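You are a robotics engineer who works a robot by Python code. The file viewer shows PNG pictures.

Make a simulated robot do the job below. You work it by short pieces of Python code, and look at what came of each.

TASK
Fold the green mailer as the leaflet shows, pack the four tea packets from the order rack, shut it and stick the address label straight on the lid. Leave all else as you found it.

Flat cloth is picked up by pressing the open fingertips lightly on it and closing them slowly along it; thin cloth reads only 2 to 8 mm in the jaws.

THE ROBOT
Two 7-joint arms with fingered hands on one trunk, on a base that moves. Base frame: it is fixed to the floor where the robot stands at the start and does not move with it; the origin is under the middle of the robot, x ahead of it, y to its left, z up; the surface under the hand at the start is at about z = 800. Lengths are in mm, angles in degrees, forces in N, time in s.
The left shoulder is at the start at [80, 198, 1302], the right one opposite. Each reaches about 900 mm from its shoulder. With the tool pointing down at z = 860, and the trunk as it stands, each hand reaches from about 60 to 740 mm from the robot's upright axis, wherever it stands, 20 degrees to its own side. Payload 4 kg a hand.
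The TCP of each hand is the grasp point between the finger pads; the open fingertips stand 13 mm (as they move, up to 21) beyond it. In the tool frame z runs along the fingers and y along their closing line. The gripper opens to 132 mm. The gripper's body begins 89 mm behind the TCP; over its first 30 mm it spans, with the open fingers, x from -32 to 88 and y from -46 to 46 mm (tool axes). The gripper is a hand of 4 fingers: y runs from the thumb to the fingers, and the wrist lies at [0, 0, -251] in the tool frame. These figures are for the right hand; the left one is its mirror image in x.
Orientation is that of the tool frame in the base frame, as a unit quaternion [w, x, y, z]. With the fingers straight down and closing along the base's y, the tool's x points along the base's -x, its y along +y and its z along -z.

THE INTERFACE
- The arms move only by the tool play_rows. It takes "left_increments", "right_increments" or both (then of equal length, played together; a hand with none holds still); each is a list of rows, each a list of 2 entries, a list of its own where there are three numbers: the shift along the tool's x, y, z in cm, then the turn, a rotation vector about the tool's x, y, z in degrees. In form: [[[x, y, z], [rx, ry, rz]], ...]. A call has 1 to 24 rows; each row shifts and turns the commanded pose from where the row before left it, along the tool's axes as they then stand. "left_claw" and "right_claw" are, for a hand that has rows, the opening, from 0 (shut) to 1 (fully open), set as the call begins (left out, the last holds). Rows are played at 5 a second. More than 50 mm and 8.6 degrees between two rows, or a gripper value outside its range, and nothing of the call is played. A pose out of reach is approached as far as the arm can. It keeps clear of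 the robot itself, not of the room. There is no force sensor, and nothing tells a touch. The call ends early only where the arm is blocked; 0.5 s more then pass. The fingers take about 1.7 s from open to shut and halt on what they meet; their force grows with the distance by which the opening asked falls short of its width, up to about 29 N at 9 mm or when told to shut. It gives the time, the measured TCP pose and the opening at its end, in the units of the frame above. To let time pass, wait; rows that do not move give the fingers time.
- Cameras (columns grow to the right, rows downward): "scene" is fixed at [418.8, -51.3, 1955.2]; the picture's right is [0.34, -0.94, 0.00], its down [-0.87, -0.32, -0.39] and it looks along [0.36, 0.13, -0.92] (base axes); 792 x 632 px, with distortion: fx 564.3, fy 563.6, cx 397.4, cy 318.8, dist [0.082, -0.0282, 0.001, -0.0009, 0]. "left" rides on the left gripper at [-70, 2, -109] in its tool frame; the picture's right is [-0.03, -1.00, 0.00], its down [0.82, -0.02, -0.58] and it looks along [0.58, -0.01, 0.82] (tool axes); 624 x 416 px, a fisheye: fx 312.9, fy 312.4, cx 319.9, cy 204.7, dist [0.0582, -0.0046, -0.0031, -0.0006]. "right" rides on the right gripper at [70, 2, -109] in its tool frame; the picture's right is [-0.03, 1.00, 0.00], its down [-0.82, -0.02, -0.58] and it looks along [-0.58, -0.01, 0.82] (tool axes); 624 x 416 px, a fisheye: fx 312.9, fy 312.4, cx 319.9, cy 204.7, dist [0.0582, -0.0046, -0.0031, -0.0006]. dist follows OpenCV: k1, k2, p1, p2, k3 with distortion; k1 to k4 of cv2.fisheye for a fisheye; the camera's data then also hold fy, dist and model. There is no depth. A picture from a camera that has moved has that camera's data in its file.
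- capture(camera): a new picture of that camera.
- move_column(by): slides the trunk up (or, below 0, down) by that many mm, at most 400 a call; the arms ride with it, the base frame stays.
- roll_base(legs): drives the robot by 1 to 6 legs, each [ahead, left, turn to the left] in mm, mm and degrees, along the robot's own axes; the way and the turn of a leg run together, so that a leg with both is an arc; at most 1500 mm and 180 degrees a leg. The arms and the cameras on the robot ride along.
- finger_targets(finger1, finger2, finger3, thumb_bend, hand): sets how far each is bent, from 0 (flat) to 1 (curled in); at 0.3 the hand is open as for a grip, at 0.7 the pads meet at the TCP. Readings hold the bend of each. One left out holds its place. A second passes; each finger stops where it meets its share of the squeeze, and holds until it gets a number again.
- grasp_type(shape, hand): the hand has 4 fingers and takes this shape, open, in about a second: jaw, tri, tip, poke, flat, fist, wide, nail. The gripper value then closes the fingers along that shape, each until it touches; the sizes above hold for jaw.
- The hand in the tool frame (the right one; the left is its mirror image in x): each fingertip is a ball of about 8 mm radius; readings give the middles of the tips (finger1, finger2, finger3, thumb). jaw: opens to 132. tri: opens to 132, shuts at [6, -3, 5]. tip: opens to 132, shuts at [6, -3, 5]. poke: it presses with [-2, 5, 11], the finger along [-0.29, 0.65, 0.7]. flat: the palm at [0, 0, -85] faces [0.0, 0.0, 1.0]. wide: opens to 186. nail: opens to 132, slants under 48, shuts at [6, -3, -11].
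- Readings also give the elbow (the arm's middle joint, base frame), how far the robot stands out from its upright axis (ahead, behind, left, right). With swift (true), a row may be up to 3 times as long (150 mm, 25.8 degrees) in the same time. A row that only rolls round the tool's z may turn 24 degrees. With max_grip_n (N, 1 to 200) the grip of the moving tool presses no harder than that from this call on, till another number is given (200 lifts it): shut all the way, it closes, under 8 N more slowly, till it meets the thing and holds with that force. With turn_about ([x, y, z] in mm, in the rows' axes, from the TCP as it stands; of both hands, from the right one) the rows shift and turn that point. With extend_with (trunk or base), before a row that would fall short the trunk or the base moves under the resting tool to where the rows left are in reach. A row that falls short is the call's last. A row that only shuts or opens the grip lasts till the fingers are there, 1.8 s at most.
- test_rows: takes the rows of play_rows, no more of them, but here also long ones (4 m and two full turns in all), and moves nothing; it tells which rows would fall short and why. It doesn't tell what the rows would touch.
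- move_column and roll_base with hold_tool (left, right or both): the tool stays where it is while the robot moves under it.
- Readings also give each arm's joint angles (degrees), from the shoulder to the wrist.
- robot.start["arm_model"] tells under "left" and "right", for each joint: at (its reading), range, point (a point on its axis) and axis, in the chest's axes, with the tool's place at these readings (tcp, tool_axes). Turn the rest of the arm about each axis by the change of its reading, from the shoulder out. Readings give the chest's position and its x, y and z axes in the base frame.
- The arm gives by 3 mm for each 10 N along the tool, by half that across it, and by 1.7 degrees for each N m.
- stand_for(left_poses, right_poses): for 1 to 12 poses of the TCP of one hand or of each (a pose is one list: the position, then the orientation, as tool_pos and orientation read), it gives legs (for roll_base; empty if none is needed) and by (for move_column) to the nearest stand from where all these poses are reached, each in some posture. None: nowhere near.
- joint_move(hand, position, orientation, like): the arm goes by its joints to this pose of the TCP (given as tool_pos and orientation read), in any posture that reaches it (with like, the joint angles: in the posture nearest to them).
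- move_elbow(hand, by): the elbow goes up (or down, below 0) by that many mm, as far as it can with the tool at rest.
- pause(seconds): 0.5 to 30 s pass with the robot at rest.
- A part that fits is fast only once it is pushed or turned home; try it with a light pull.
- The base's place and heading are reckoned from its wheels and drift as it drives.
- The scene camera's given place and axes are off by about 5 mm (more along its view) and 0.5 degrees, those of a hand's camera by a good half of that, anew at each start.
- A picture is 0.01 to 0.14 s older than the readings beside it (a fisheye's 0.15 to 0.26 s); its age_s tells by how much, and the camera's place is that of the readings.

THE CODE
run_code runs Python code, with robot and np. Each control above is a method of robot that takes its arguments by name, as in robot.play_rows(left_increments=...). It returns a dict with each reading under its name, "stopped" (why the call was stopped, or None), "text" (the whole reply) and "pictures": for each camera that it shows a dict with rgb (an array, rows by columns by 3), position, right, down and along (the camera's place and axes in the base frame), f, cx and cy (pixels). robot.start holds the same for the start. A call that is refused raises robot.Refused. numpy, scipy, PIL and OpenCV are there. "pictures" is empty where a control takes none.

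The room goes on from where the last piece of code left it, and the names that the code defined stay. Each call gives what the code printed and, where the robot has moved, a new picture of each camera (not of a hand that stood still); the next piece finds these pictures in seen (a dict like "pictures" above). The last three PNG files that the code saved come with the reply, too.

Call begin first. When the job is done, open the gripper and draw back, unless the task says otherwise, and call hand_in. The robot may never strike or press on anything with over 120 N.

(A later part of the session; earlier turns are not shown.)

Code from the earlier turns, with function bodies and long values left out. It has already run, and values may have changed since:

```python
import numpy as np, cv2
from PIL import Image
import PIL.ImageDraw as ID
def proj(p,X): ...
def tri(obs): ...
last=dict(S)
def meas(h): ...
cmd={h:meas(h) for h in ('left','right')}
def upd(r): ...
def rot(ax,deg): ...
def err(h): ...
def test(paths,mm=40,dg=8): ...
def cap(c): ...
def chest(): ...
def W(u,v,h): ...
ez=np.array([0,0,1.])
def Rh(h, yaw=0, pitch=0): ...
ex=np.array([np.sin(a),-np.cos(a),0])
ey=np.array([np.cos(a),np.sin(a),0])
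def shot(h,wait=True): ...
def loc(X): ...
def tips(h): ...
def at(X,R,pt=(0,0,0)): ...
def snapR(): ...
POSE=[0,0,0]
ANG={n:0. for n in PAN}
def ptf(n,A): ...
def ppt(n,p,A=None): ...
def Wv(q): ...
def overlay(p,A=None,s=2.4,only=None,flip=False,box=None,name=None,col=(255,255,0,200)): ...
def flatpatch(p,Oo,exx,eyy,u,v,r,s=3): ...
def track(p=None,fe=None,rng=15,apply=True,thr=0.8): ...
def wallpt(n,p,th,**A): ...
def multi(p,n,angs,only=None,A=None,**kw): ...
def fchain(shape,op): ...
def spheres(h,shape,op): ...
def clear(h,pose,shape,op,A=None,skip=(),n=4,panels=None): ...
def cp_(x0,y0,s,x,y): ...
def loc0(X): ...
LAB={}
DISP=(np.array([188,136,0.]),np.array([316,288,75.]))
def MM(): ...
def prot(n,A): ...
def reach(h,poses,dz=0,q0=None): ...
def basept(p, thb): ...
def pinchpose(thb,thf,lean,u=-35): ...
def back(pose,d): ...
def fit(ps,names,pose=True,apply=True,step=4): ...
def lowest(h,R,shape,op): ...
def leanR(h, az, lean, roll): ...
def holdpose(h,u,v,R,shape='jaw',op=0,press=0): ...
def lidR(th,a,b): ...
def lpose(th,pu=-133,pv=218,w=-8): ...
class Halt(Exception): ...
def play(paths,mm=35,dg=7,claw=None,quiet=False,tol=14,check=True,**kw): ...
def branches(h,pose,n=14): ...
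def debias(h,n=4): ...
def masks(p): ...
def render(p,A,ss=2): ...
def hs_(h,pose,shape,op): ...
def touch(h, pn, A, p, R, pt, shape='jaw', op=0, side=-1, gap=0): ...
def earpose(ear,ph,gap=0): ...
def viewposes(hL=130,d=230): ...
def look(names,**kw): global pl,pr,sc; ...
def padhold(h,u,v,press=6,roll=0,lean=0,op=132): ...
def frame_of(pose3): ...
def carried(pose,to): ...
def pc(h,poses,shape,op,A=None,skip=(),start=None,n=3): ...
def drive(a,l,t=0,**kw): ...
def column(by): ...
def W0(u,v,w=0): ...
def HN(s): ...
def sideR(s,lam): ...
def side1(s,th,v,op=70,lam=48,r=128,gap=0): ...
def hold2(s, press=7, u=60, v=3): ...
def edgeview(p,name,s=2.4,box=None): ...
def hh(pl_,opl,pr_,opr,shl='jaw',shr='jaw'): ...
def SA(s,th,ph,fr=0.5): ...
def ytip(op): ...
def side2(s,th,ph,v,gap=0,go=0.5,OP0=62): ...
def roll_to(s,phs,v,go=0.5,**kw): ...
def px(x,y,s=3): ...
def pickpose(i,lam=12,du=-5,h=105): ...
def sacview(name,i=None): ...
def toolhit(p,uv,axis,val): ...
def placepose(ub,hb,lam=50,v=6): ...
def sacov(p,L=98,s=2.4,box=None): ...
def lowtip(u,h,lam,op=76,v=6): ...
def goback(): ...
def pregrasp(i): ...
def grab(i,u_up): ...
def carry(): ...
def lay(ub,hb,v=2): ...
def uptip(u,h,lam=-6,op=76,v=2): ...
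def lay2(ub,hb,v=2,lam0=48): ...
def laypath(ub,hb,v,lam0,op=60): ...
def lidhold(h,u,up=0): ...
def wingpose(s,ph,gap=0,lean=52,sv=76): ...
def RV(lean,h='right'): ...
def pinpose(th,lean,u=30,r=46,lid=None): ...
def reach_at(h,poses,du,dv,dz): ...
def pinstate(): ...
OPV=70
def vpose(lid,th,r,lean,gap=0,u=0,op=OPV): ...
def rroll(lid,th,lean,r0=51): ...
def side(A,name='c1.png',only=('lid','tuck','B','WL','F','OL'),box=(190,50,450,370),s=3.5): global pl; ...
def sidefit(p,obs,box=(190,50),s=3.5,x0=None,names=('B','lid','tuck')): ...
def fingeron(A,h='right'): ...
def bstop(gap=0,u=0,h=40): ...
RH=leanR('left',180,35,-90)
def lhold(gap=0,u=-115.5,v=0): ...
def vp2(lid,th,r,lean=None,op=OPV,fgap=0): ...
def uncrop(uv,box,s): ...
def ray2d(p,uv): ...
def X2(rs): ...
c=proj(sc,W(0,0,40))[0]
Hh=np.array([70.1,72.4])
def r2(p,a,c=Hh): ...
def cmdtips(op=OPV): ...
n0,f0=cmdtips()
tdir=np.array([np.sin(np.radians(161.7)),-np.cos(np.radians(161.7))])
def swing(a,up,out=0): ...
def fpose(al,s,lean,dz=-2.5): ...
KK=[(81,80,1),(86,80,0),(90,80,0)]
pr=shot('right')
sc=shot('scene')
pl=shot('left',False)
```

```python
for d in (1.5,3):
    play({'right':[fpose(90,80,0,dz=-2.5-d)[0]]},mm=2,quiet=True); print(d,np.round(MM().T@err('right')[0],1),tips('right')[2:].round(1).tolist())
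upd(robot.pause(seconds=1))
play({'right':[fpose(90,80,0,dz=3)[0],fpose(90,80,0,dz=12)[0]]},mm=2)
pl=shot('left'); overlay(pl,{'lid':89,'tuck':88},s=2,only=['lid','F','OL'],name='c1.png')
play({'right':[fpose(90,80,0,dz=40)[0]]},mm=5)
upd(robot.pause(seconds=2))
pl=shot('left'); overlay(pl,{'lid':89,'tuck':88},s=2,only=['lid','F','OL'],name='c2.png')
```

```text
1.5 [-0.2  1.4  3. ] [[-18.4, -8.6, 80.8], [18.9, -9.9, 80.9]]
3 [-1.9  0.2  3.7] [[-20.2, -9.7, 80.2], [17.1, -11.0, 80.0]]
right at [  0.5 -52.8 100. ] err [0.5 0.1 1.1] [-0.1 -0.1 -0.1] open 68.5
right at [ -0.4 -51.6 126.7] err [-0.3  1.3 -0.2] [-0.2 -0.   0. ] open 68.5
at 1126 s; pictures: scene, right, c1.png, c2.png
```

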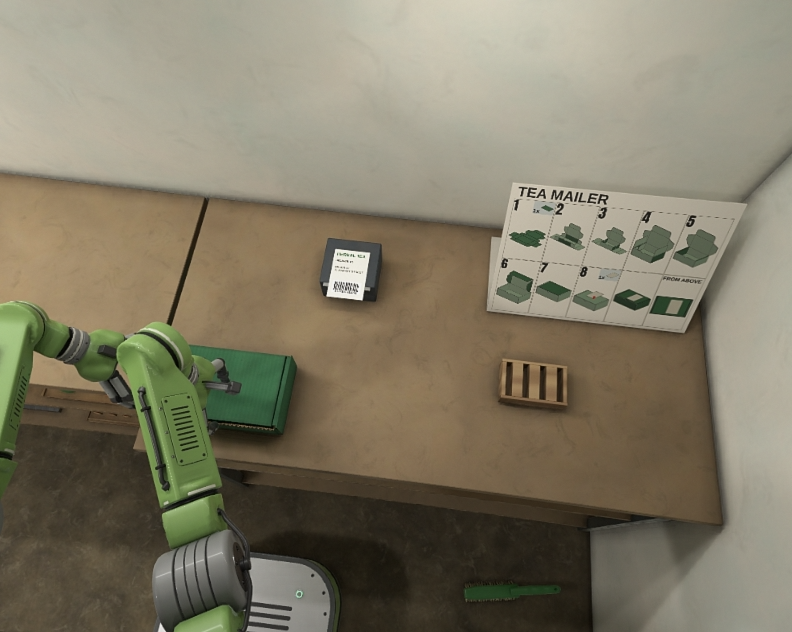

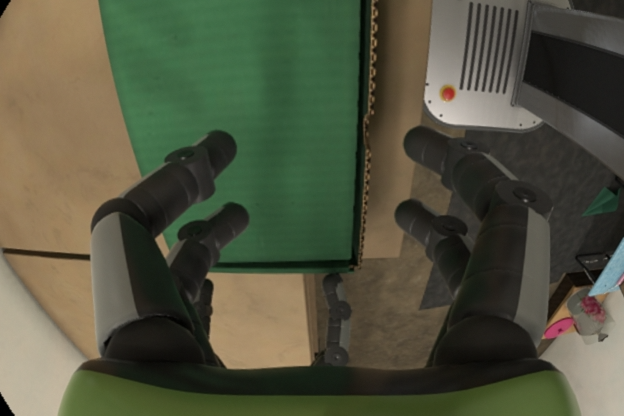

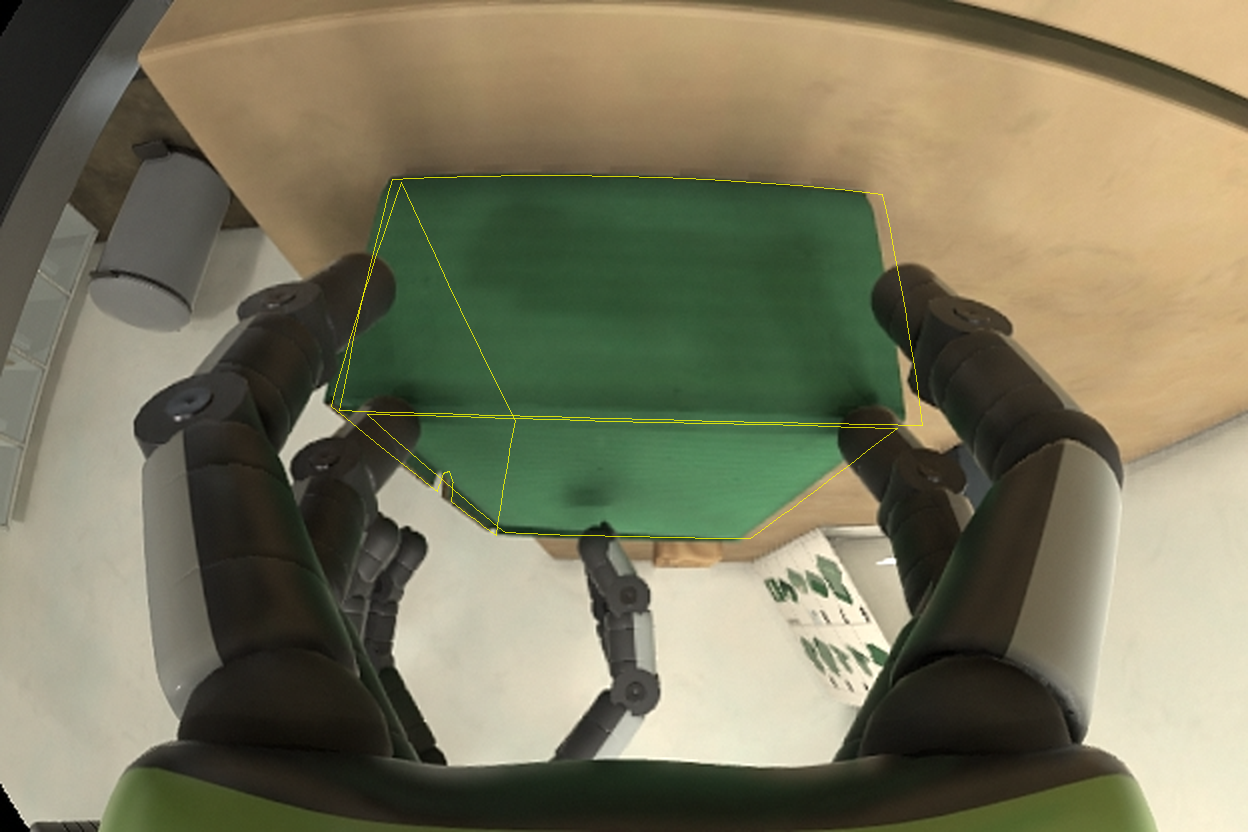

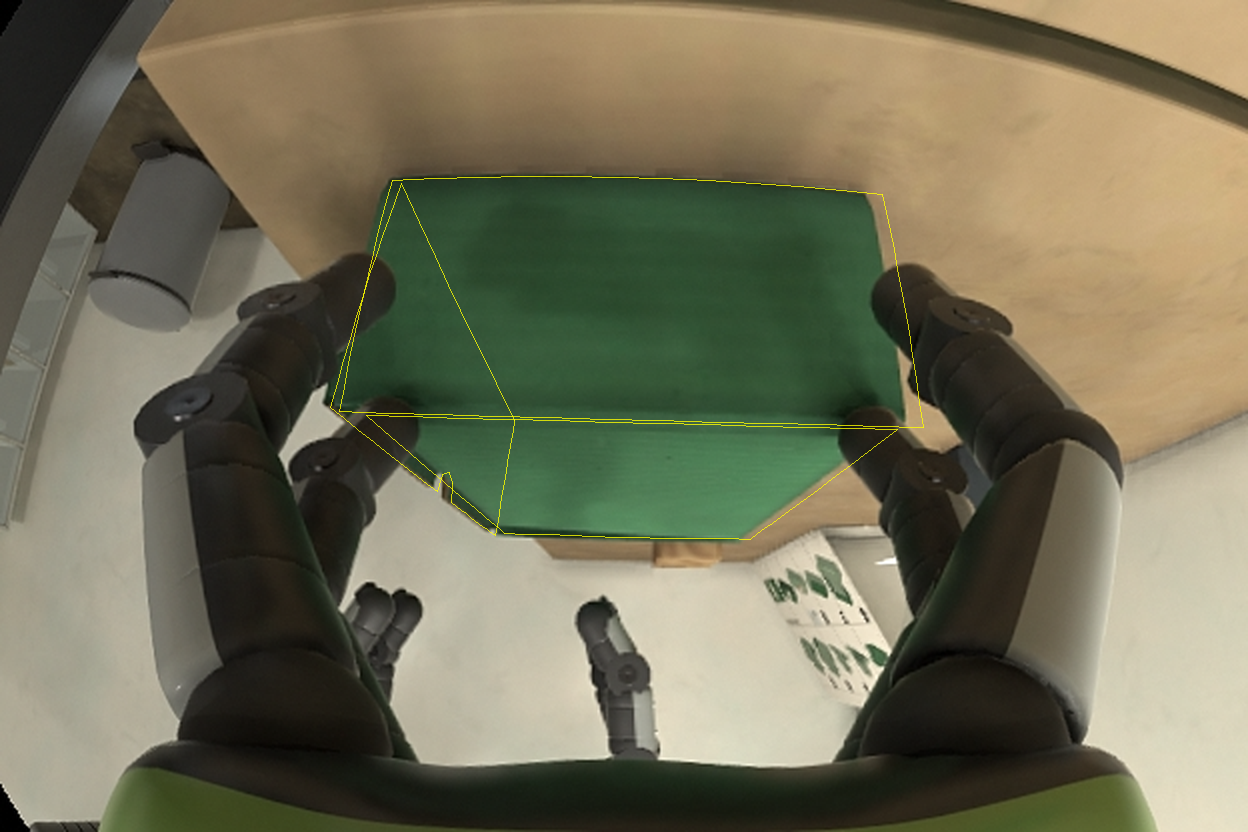

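```python
ANG.update({'lid':90,'tuck':88,'B':91})
play({'left':[lhold(12,u=-117),(W(-190,0,130),RH)]},mm=8)
vp=viewposes(150,215)
play({'right':[(W(60,-40,190),RV(0)),vp['right'][0]],'left':[(W(-200,0,140),RH),vp['left'][0]]},mm=20,claw={'left':1,'right':1})
for h in ('left','right'): debias(h,2)
look(['F','B'])
print(ANG,POSE)
only=['base','F','B','lid','OL','OR','SL','SR']
overlay(pl,s=4,box=(190,90,450,330),only=only,name='c1.png'); overlay(pr,s=4,box=(190,90,450,330),only=only,name='c2.png')
c=proj(sc,W(0,0,40))[0]
Image.fromarray(sc['rgb']).crop((int(c[0]-110),int(c[1]-70),int(c[0]+110),int(c[1]+70))).resize((1320,840),Image.LANCZOS).save('c3.png')
```

```text
left at [-189.2   -0.3  130.1] err [ 0.8 -0.3  0.1] [0.  0.3 0.1] open 100.3
right at [215.2  -1.3 151.4] err [ 0.1 -1.3  1.4] [ 0.   0.3 -0.2] open 131.0
left at [-215.     0.   150.4] err [0.  0.  0.4] [0.1 0.4 0.2] open 131.5
debias left [-0.5 -1.  -0.4] [0.1 0.1 0.7]
debias right [-0.8  1.2  0.3] [0.8 0.  0.5]
fit {'F': (88.9, 0.6), 'B': (91.8, 0.3), 'u': (35.6, 0.4), 'v': (-56.9, 0.3), 'yaw': (-4.0, 0.2)}
{'base': 0.0, 'F': 88.85456183640339, 'B': 91.7523722755373, 'lid': 90, 'tuck': 88, 'FR': 90, 'BR': 90, 'OR': 90, 'SR': 90.0, 'IR': 90.0, 'WR': 92, 'FL': 90, 'BL': 90, 'OL': 90, 'SL': 90.0, 'IL': 90.0, 'WL': 92.5} [35.63062692525782, -56.94000922677158, -4.0279968417240735]
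at 1136 s; pictures: scene, right, left, c1.png, c2.png, c3.png
```

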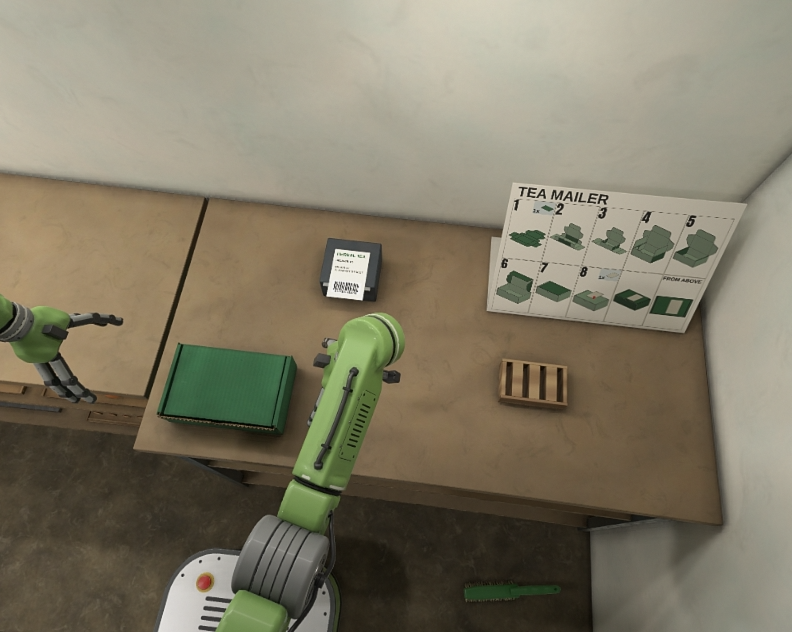

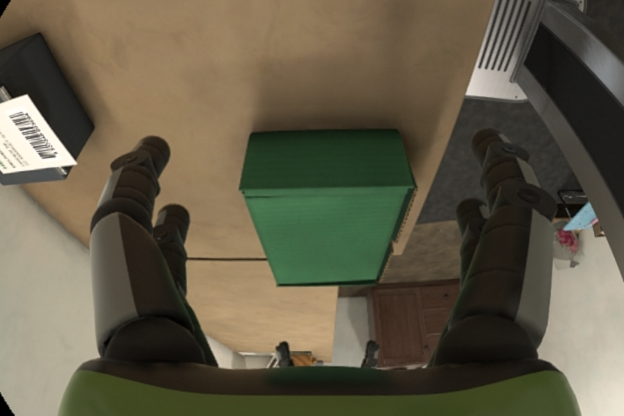

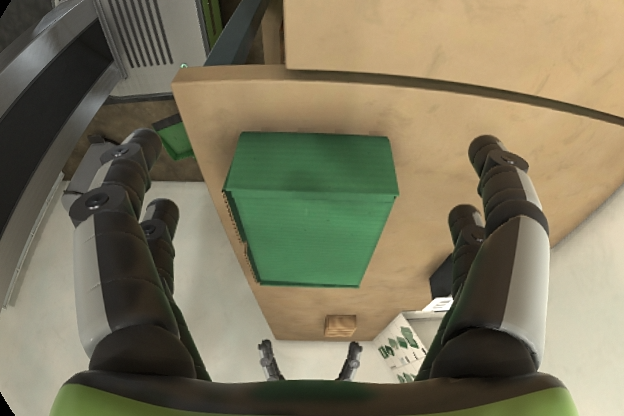

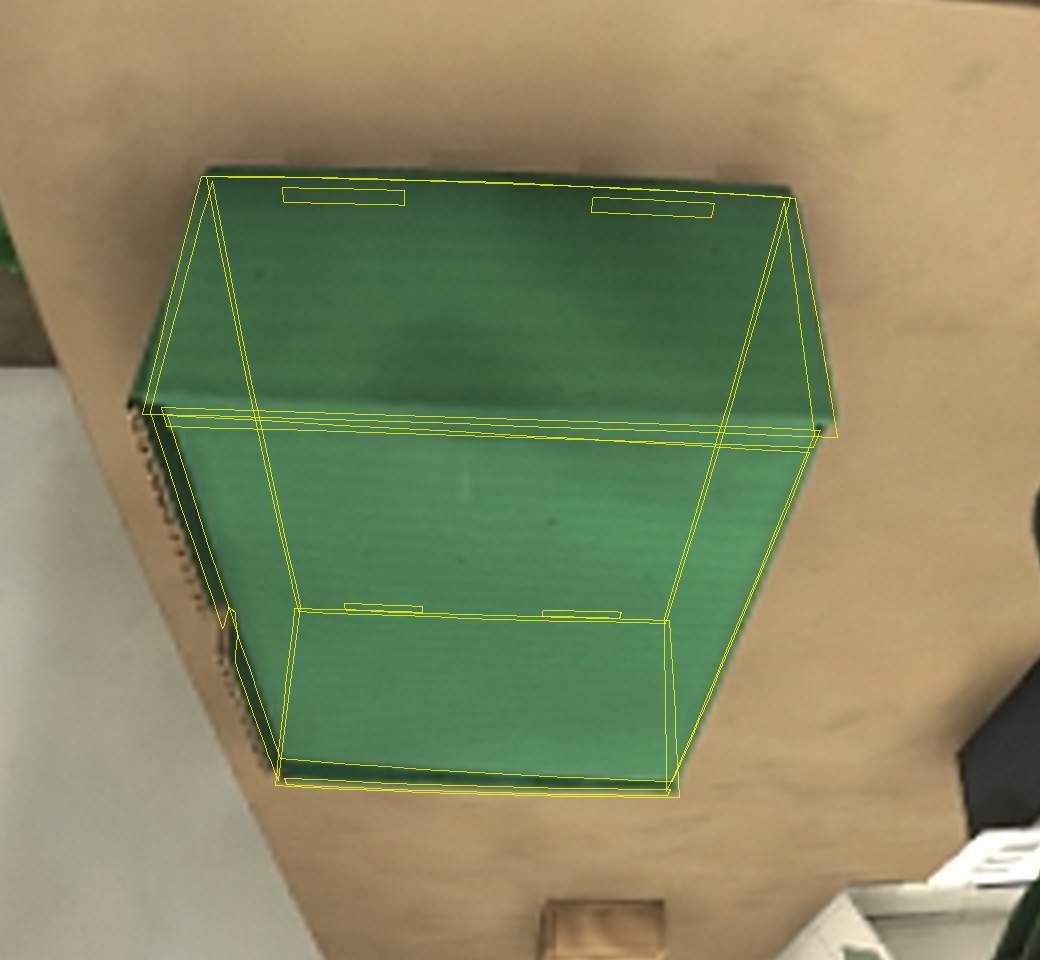

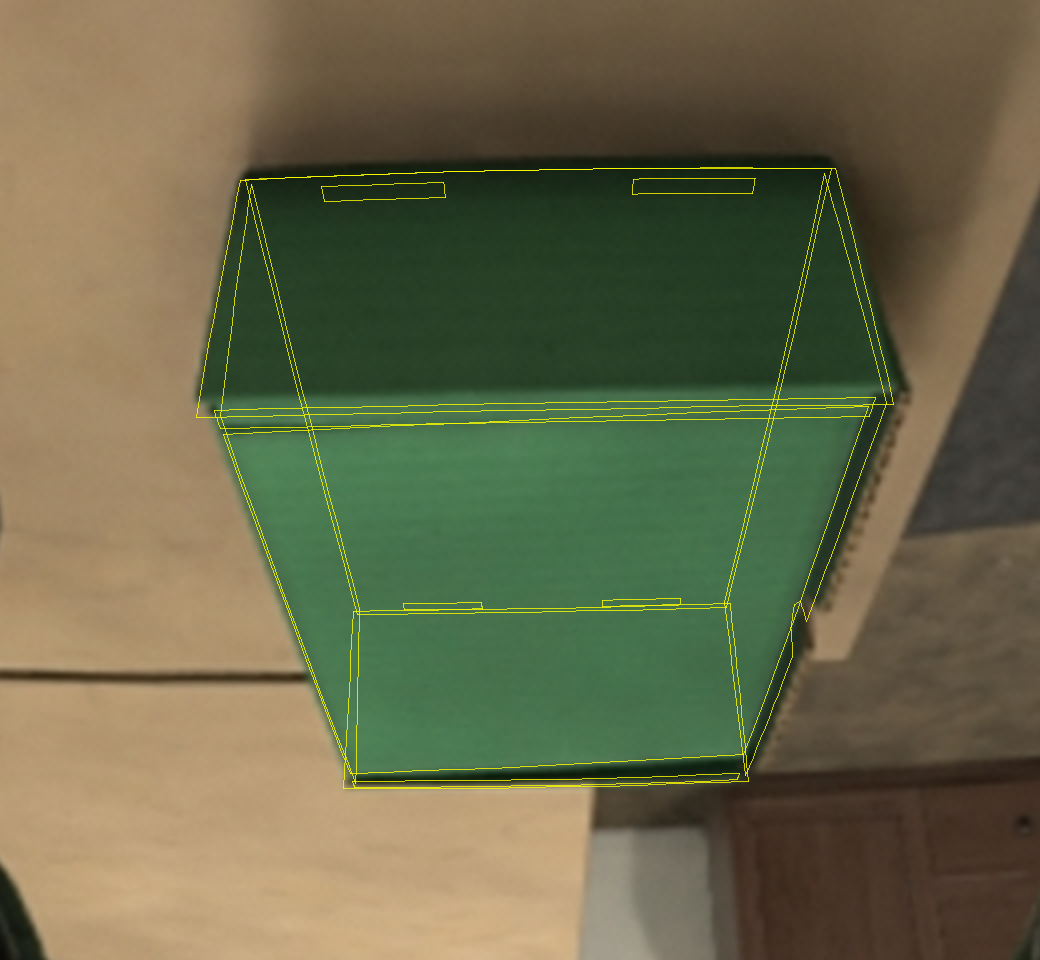

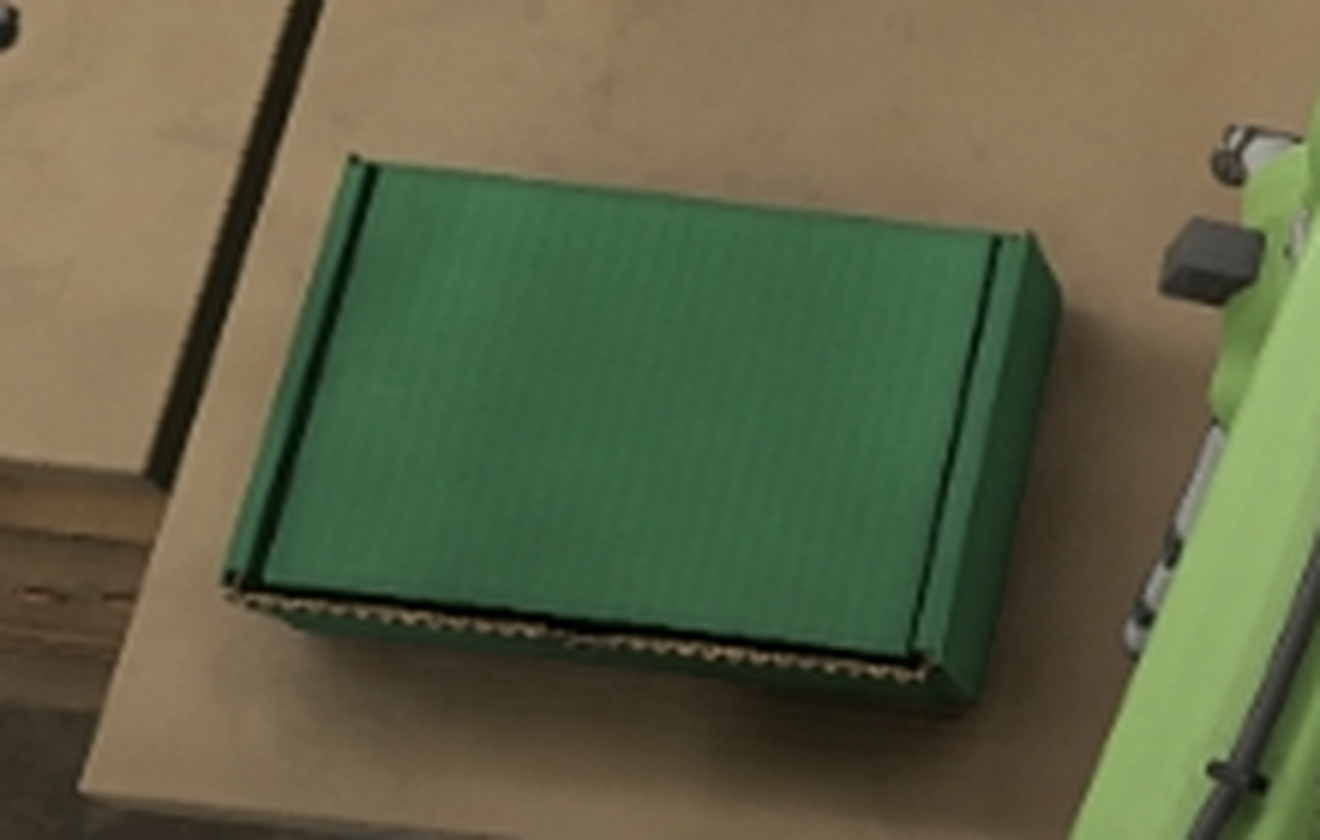

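```python
Image.fromarray(sc['rgb']).crop((560,255,720,335)).resize((1280,640),Image.BICUBIC).save('c1.png')
Image.fromarray(sc['rgb']).crop((305,225,400,315)).resize((950,900),Image.BICUBIC).save('c2.png')
print(LAB, DISP)
for k in LAB: print(k,loc(LAB[k]))
LF=(LAB['FL']+LAB['FR'])/2; LB=(LAB['BL']+LAB['BR'])/2
lv=(LB-LF); lv[2]=0; lv/=np.linalg.norm(lv); lu=np.cross(lv,ez)
yawL=np.degrees(np.arctan2(-lv@ex,lv@ey)); print('label yaw in mailer frame',yawL, loc(LF))
def RL(lean): return rot(ez,yawL)@RV(lean)
pre=[(W(215,-30,190),RV(30)),at(LF-lv*110+ez*35,RL(65),(0,0,5)),at(LF-lv*50+ez*10,RL(75),(0,0,5))]
print(pc('right',pre,'jaw',50)); print(test({'right':pre+[at(LF+lv*10,RL(78),(0,0,5))]}))
print(reach('right',pre+[at(LF+lv*10,RL(78),(0,0,5))]))
```

```text
{'FL': array([851.17865596, 266.21073132, 871.54618991]), 'BL': array([963.14554971, 292.27057851, 872.77224843]), 'BR': array([980.11823663, 217.35570892, 873.13538157]), 'FR': array([868.18435024, 190.65081595, 872.1897975 ]), 'dFL': array([879.51188128, 293.68884996, 870.19661547]), 'dBL': array([983.99493979, 318.5573224 , 869.87910022]), 'dFR': array([907.49514565, 179.42081941, 869.16017342])} (array([188., 136.,   0.]), array([316., 288.,  75.]))
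FL [158.  212.2  71.5]
BL [157.1 327.2  72.8]
BR [233.9 327.3  73.1]
FR [235.4 212.2  72.2]
dFL [137.4 245.9  70.2]
dBL [136.  353.3  69.9]
dFR [255.  248.1  69.2]
label yaw in mailer frame 0.5884473662676242 [196.7 212.2  71.9]
([(30.7, 'f1b-table', 28), (30.7, 'f2b-table', 28), (31.2, 'f1a-table', 28)], 29)
right hand would fall short: row 3 (row 3: joint 7 at its end (1 is at the shoulder); short by 44.0 mm and 7.0 degrees; another posture of the arm reaches the last pose; with extend_with the robot looks for a place from which the rows are in reach)
right fingertips at the last pose, as now bent (base frame): [[859.0, 209.0, 800.0], [851.0, 244.0, 800.0], [880.0, 251.0, 945.0], [889.0, 215.0, 945.0]]
[(0.1, [3, -46, 75, 84, 32, -100, -152]), (3.6, [-1, 1, -12, 105, 6, -34, -169]), (2.9, [-1, 16, -23, 87, -8, -6, -169]), (2.2, [1, 24, -12, 60, -15, 8, -169])]
at 1136 s; pictures: scene, c1.png, c2.png
```

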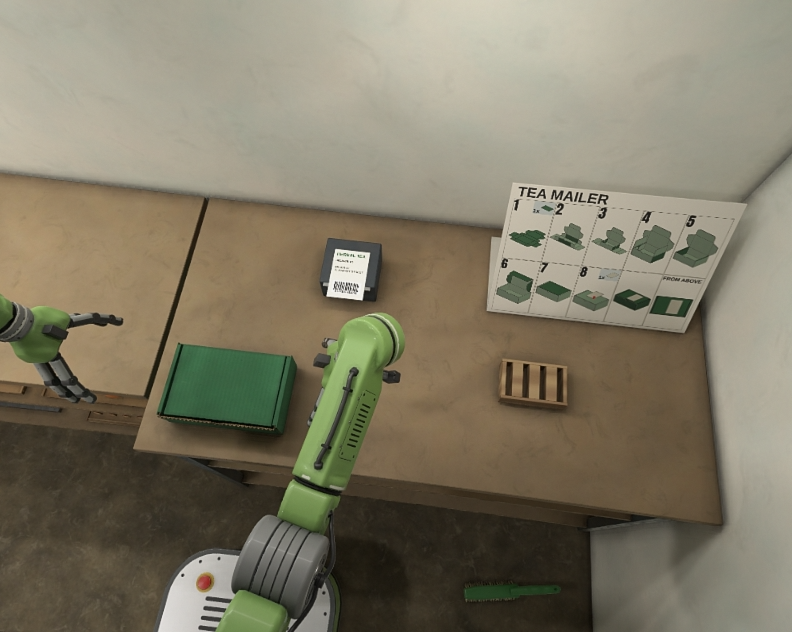

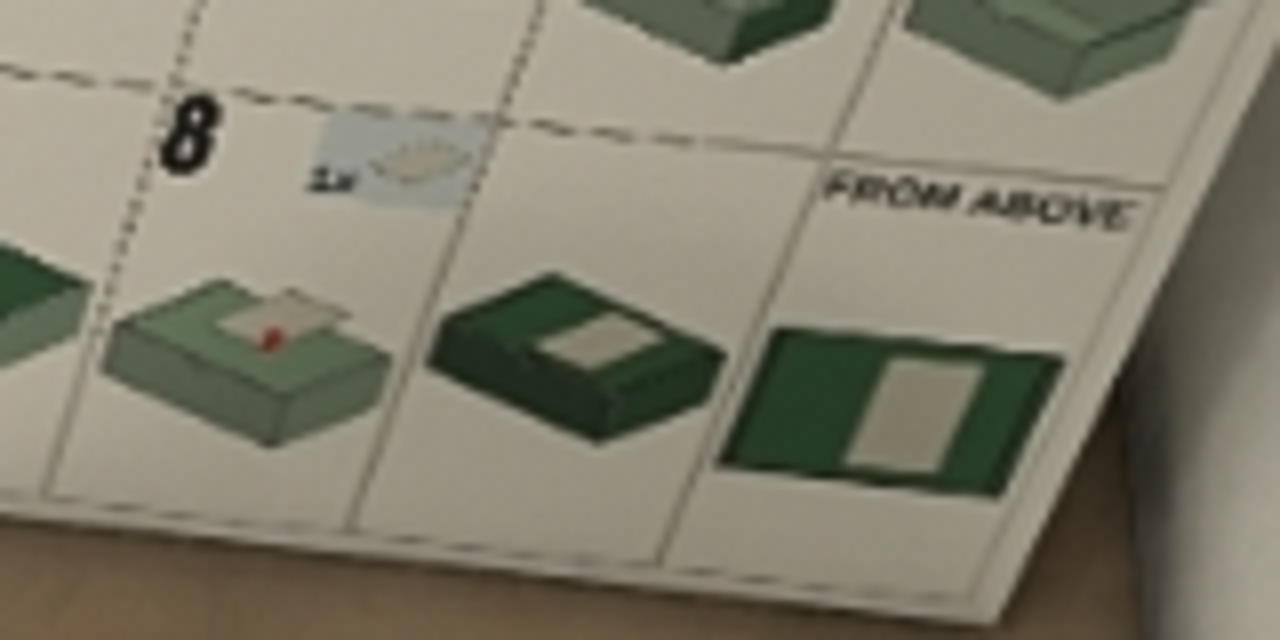

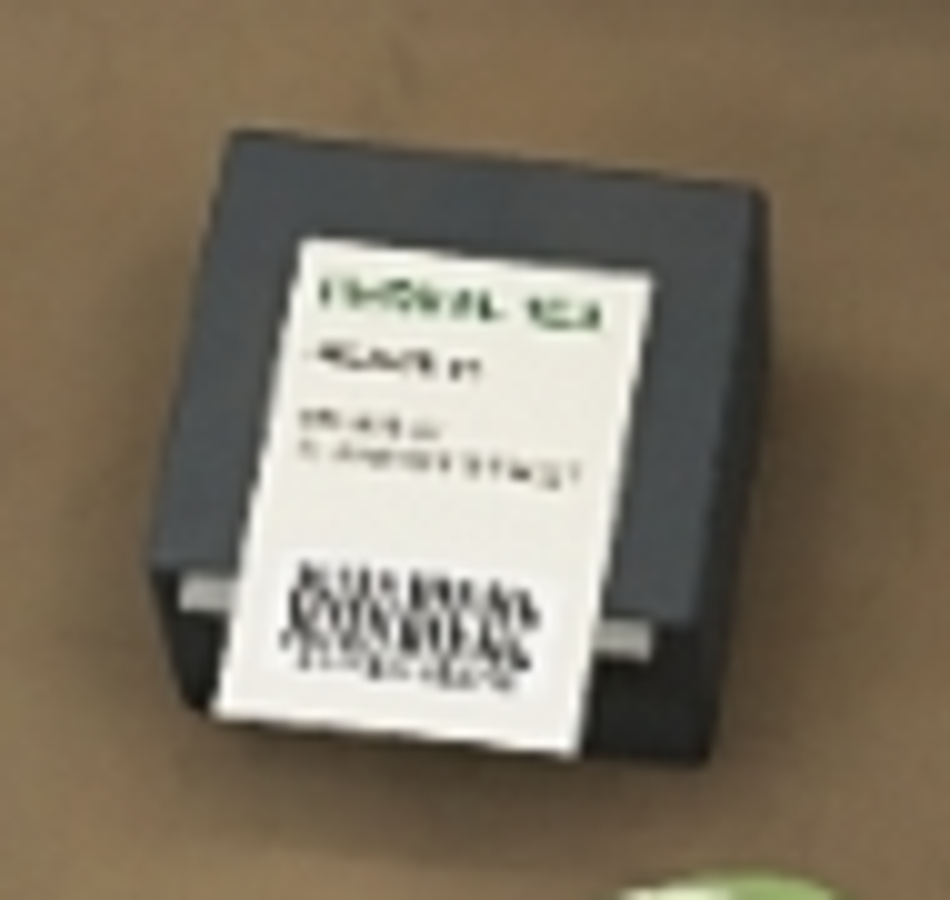

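```python
im=np.mean([cap('scene')['rgb'].astype(float) for _ in range(5)],0).astype(np.uint8)
src=np.float32([(775,325),(1065,357),(1000,497),(716,465)]); src=(src+.5)/8-.5+np.float32([560,255])
dst=np.float32([(-113.6,74),(113.6,74),(113.6,-74),(-113.6,-74)])*np.float32([3,-3])+np.float32([450,330])
Hm=cv2.getPerspectiveTransform(src.astype(np.float32),dst.astype(np.float32))
out=cv2.warpPerspective(im,Hm,(900,660),flags=cv2.INTER_CUBIC)
g=out[:,:,0].astype(float)
def edges(pf):
    t=(np.percentile(pf,15)+np.percentile(pf,85))/2; s=np.sign(pf-t); return np.where(s[1:]!=s[:-1])[0]
for y in (230,330,430): print('row',y,((edges(g[y-10:y+10].mean(0))-450)/3).round(1))
for x in (250,500,720): print('col',x,((330-edges(g[:,x-10:x+10].mean(1)))/3).round(1))
Image.fromarray(out).save('c1.png')
import os; print(sorted(os.listdir('.'))[:60])
```

```text
row 230 [-141.  -114.3  -17.    57.   114. ]
row 330 [-141.  -114.   -17.3   56.3  113. ]
row 430 [-115.  -114.7  -16.7   55.3  114. ]
col 250 [ 74.  -75.7]
col 500 [ 76.3  52.  -52.7 -79.7]
col 720 [ 75.7 -75.7]
['.link', '.mark', '.new', '.shown', 'a.png', 'b.png', 'c.png', 'c1.png', 'c2.png', 'c3.png', 'now.json', 'pics', 'printed.txt']
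at 1136 s; pictures: c1.png
```

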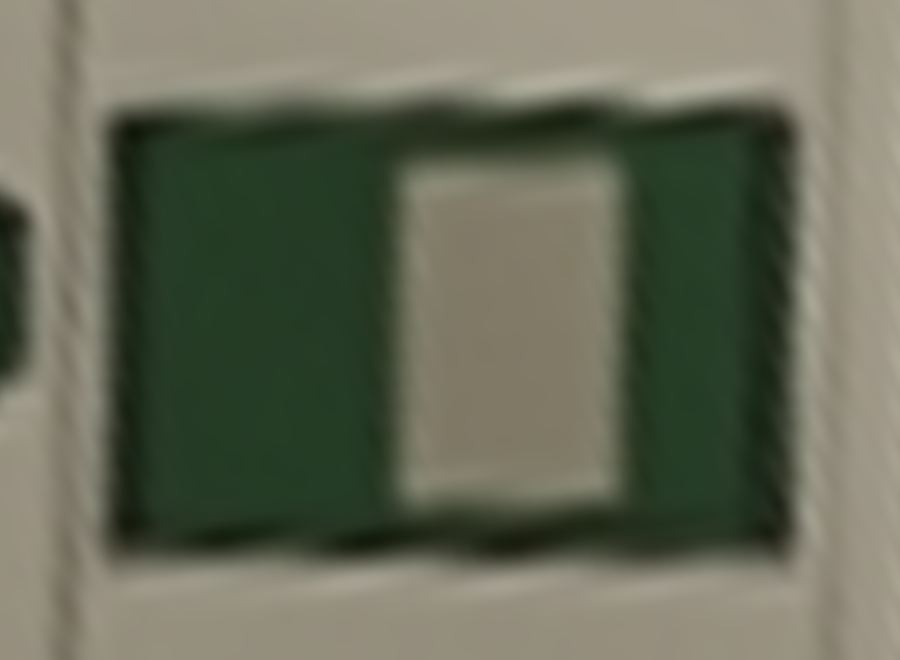

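```python
src=np.float32([(552,273),(725,355),(607,398),(437,325)]); dst=np.float32([(-113.6,74),(113.6,74),(113.6,-74),(-113.6,-74)])
print(cv2.perspectiveTransform(np.float32([[(535,348),(612,312),(665,335),(592,370)]]),cv2.getPerspectiveTransform(src,dst)).round(0))
def RL2(lean,yaw=None): return rot(ez,yawL if yaw is None else yaw)@leanR('right',-90,lean,-90)
print(last['right_joint angles'],last['left_joint angles'],chest()[0])
pre=[(W(230,-30,200),Rh('right',45)),(W(230,0,200),leanR('right',-90,20,0)),(W(230,40,190),leanR('right',-90,40,-45)),at(LF-lv*110+ez*70,RL2(60),(0,0,5)),at(LF-lv*50+ez*15,RL2(70),(0,0,5))]
print(pc('right',pre,'jaw',50))
pick=at(LF+lv*10,RL2(72),(0,0,5)); place=[at(W(20,-47,130),RL2(72,0),(0,0,5)),at(W(20,-47,98),RL2(80,0),(0,0,5))]
print(test({'right':pre+[pick,(pick[0]+ez*50,pick[1])]+place}))
for r in reach('right',pre+[pick]+place): print(r)
for l in (60,66,72,80): print(l,clear('right',at(LF+lv*10,RL2(l),(0,0,5)),'jaw',30,n=4))
```

```text
[[[-17. -44.]
  [-24.  60.]
  [ 44.  62.]
  [ 55. -39.]]]
[13.1, -8.7, 75.2, 34.1, 68.1, -131.4, -141.2] [13.3, -8.3, 70.1, 41.7, 71.0, -135.4, -136.6] [ 111.   264.4 1371.8]
([(34.9, 'cam-SR', 58), (35.7, 'cam-OR', 58), (37.3, 'cam-IR', 58)], 59)
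every row is in reach
right fingertips at the last pose, as now bent (base frame): [[577.0, 364.0, 971.0], [584.0, 328.0, 971.0], [560.0, 323.0, 825.0], [552.0, 359.0, 825.0]]
(0.0, [4, -20, 92, 36, 52, -138, -87])
(0.1, [5, -36, 91, 55, 37, -109, -59])
(0.1, [5, -44, 84, 65, 25, -76, -29])
(0.0, [0, -36, 68, 58, 10, -34, 7])
(0.1, [0, -15, 48, 43, 6, -7, -4])
(0.2, [0, 11, 16, 48, 11, -2, -11])
(0.2, [-49, -26, 15, 101, -51, -61, 91])
(0.0, [-51, -20, 7, 92, -71, -59, 112])
60 [(-8.0, 'f3tip-disp'), (-8.0, 'thtip-disp'), (-6.7, 'thc-disp'), (-4.5, 'f3c-disp')]
66 [(-8.0, 'f3tip-disp'), (-8.0, 'thc-disp'), (-8.0, 'thtip-disp'), (-6.9, 'f3c-disp')]
72 [(-8.0, 'f3c-disp'), (-8.0, 'f3tip-disp'), (-8.0, 'thc-disp'), (-8.0, 'thtip-disp')]
80 [(-8.0, 'f3c-disp'), (-8.0, 'f3tip-disp'), (-8.0, 'thc-disp'), (-8.0, 'thtip-disp')]
at 1136 s; pictures: scene
```

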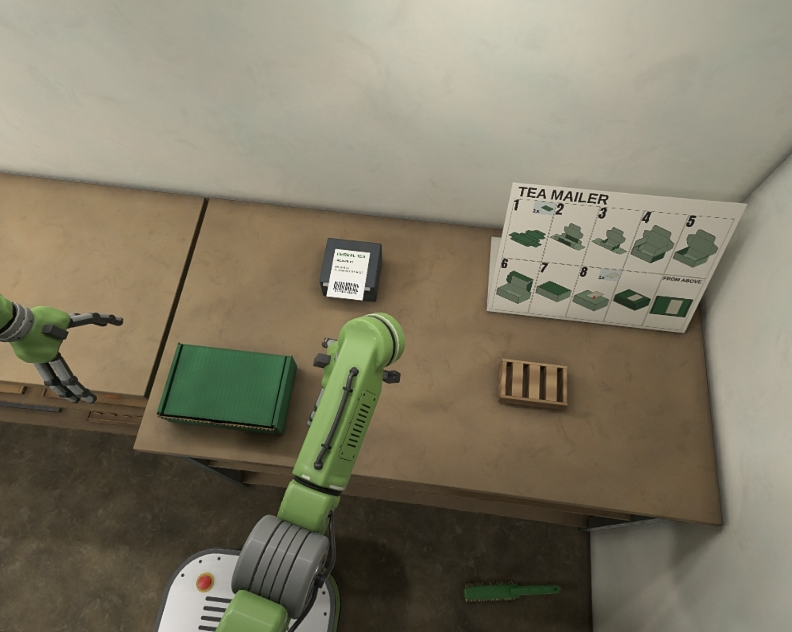

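```python
play({'right':pre[:4]},mm=25,claw={'right':50/132})
pa=shot('right')
play({'right':pre[4:]},mm=15)
debias('right',2)
pb=shot('right')
def labov(p,name,s=2,box=None,pts=None,col=(255,0,0,255)):
    im=Image.fromarray(p['rgb']).resize((int(p['rgb'].shape[1]*s),int(p['rgb'].shape[0]*s)),Image.LANCZOS); d=ID.Draw(im,'RGBA')
    P=pts if pts is not None else [LAB[k] for k in ('FL','FR','BR','BL')]
    for i in range(4):
        L=np.linspace(P[i],P[(i+1)%4],12); uv=(proj(p,L)+.5)*s-.5; d.line([tuple(x) for x in uv],fill=col,width=1)
    if box: im=im.crop([int(b*s) for b in box])
    im.save(name)
labov(pa,'c1.png'); labov(pb,'c2.png')
```

```text
right at [198.8  98.6 144. ] err [ 1.   0.7 -0.4] [ 0.3  0.1 -0.2] open 51.0
right at [196.8 157.8  88.9] err [-0.4  0.3  0.3] [ 0.1 -0.1 -0.1] open 51.0
debias right [-0.1 -0.4 -0.2] [0.4 0.1 0.4]
at 1147 s; pictures: scene, right, c1.png, c2.png
```

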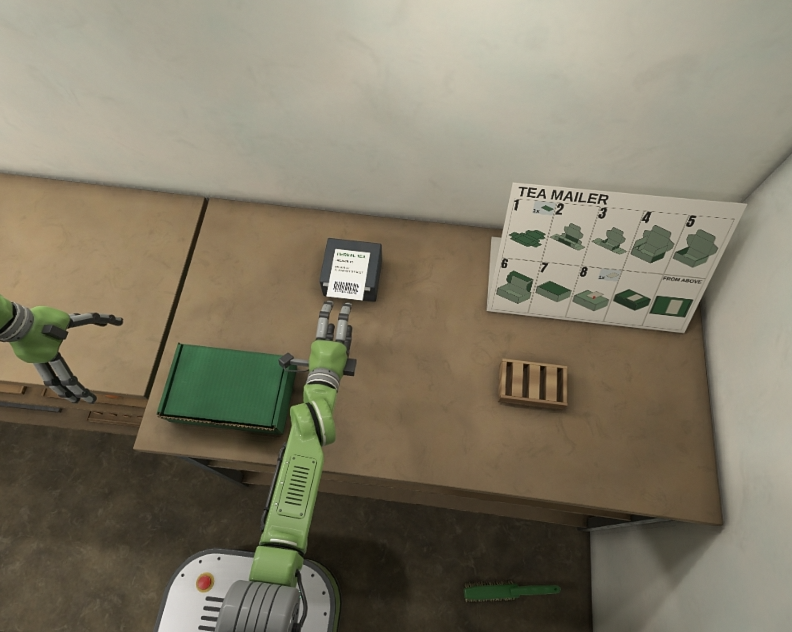

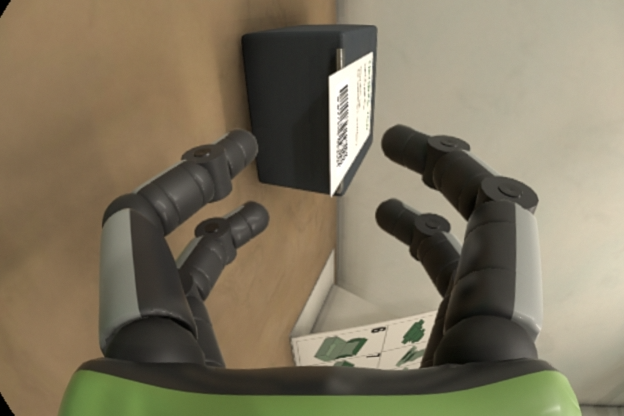

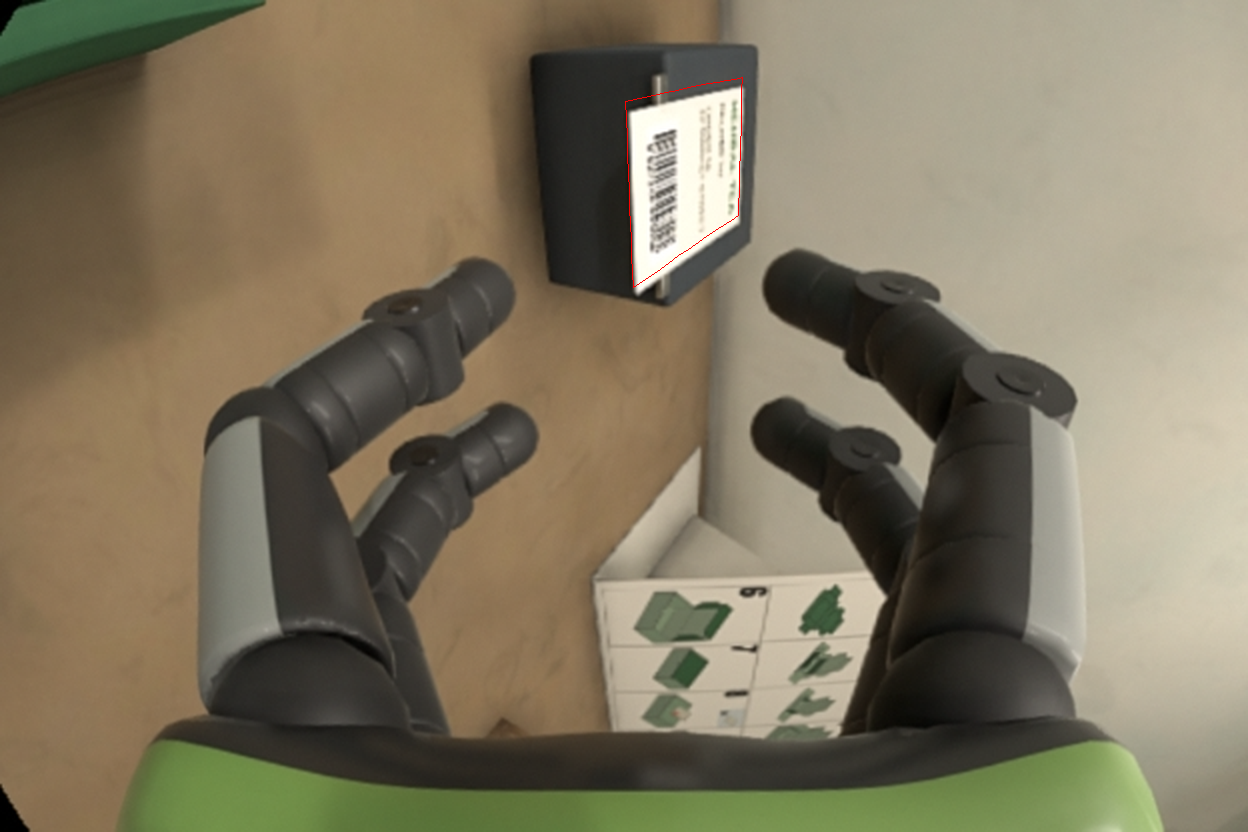

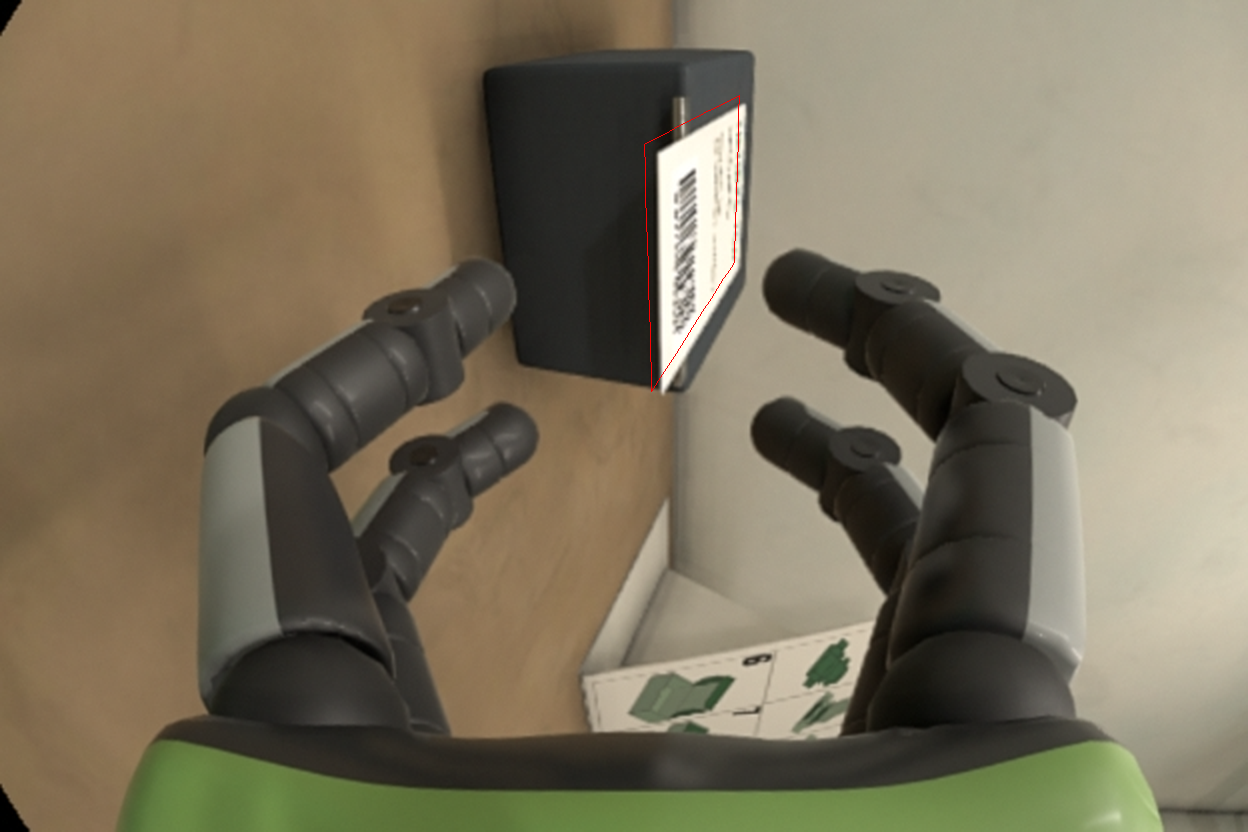

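```python
sc=shot('scene')
obs={'FL':((629,111),(657,153),(213,712)),'FR':((637,294),(663,395),(578,757)),'BL':((742,86),(746,104),(303,238)),'BR':((739,217),(742,266),(653,274))}
L2={}
for k,(a,b,c_) in obs.items():
    X,res=tri([(pa,uncrop(a,(0,0),2)),(pb,uncrop(b,(0,0),2)),(sc,uncrop(c_,(305,225),10))]); L2[k]=X; print(k,loc(X),np.round(res,1))
X,res=tri([(pa,uncrop((658,75),(0,0),2)),(pb,uncrop((681,98),(0,0),2)),(sc,uncrop((180,592),(305,225),10))]); print('bar',loc(X),np.round(res,1))
LF=(L2['FL']+L2['FR'])/2; print(loc(LF))
def lpick(d,dz=0,lean=78): return at(LF+lv*d+ez*dz,RL2(lean),(0,0,5))
print(clear('right',lpick(11),'jaw',30,skip=('disp',)))
play({'right':[lpick(-25,4),lpick(-5,0)]},mm=8,claw={'right':30/132})
pc_=shot('right'); labov(pc_,'c1.png',s=3,box=(170,40,470,330),pts=[L2[k] for k in ('FL','FR','BR','BL')]); print(tips('right'))
```

```text
FL [159.9 210.   75.4] [1.6 0.5 1.2]
FR [235.9 210.3  75.9] [1.  1.1 0.1]
BL [159.8 324.2  75.6] [2.1 0.8 1.9]
BR [234.6 325.8  75.9] [1.6 1.3 0.5]
bar [148.3 237.3  73.5] [2.1 0.6 1.8]
[197.9 210.1  75.7]
[(23.3, 'cam-OR'), (26.0, 'cam-SR'), (27.0, 'f3a-table'), (27.0, 'tha-table')]
right at [199.4 195.4  79.1] err [ 1.4 -4.8  2.4] [ 0.1 -0.3  0.1] open 29.1
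[[181.2 204.9 100.5]
 [217.4 205.   99.7]
 [216.9 196.8  55.4]
 [180.8 196.   55.7]]
at 1152 s; pictures: scene, right, c1.png
```

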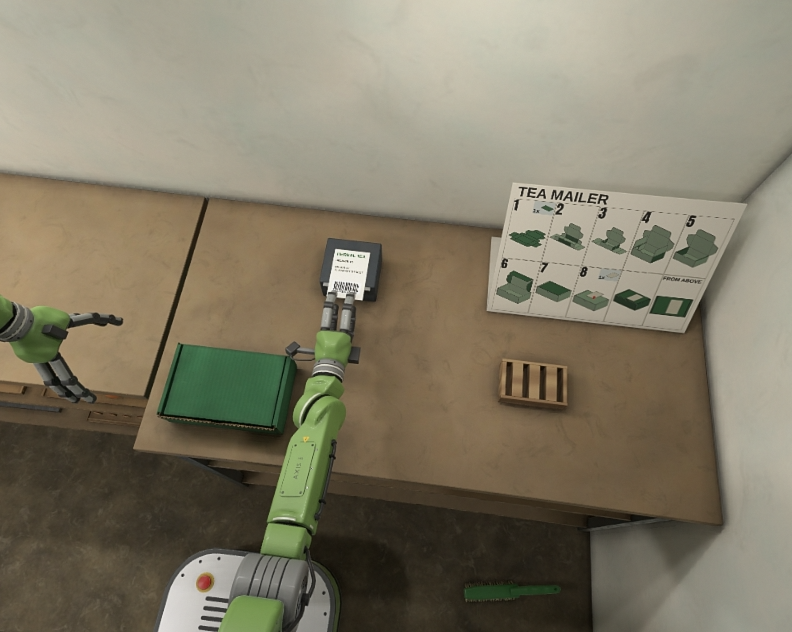

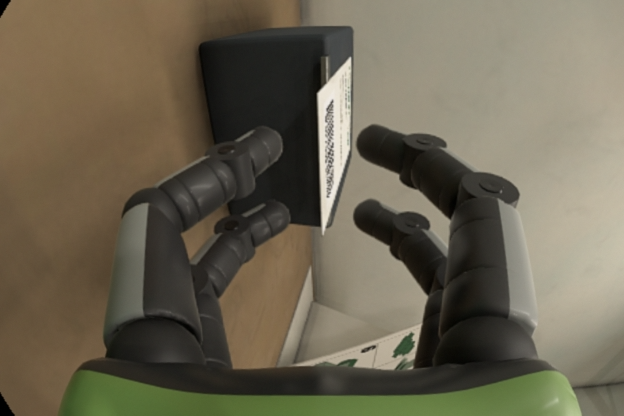

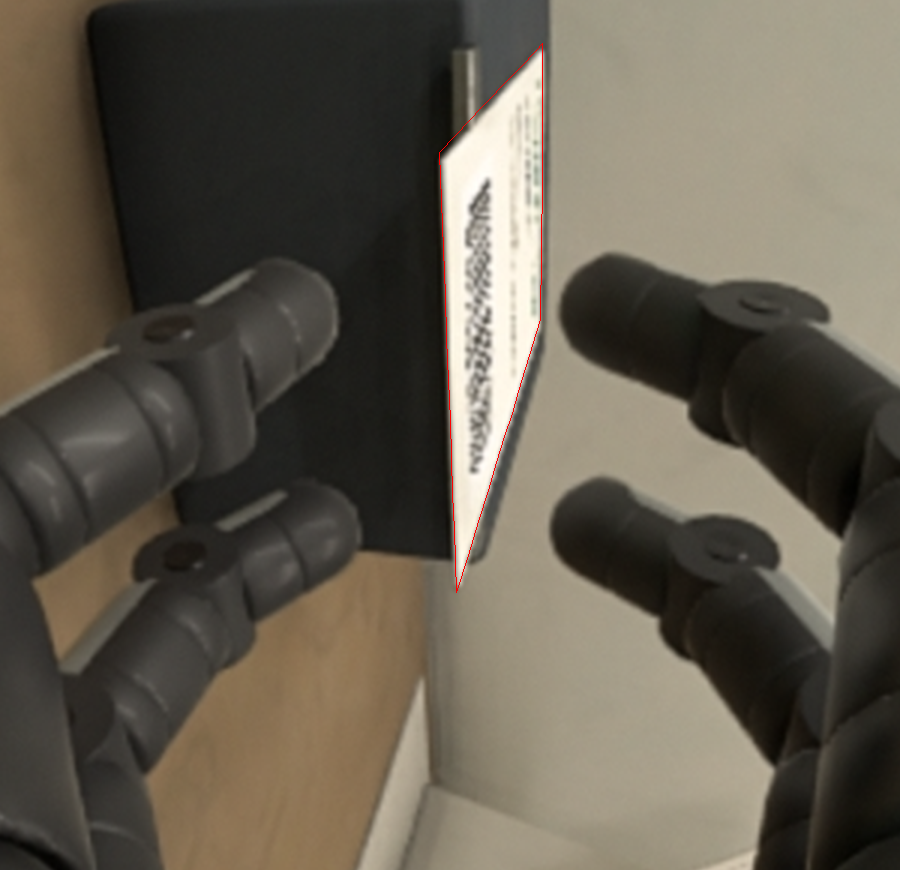

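```python
print(last['right_joint angles'],chest()[0]); print(test({'right':[lpick(12),lpick(18)]}))
print(loc(meas('left')[0]))
```

```text
[0.9, 0.5, 22.2, 52.4, 161.5, -4.8, -159.4] [ 111.8  262.7 1358.4]
every row is in reach
right fingertips at the last pose, as now bent (base frame): [[871.0, 248.0, 900.0], [879.0, 213.0, 899.0], [871.0, 211.0, 855.0], [862.0, 246.0, 855.0]]
[-2.171e+02  2.000e-01  1.504e+02]
at 1152 s; pictures: scene
```

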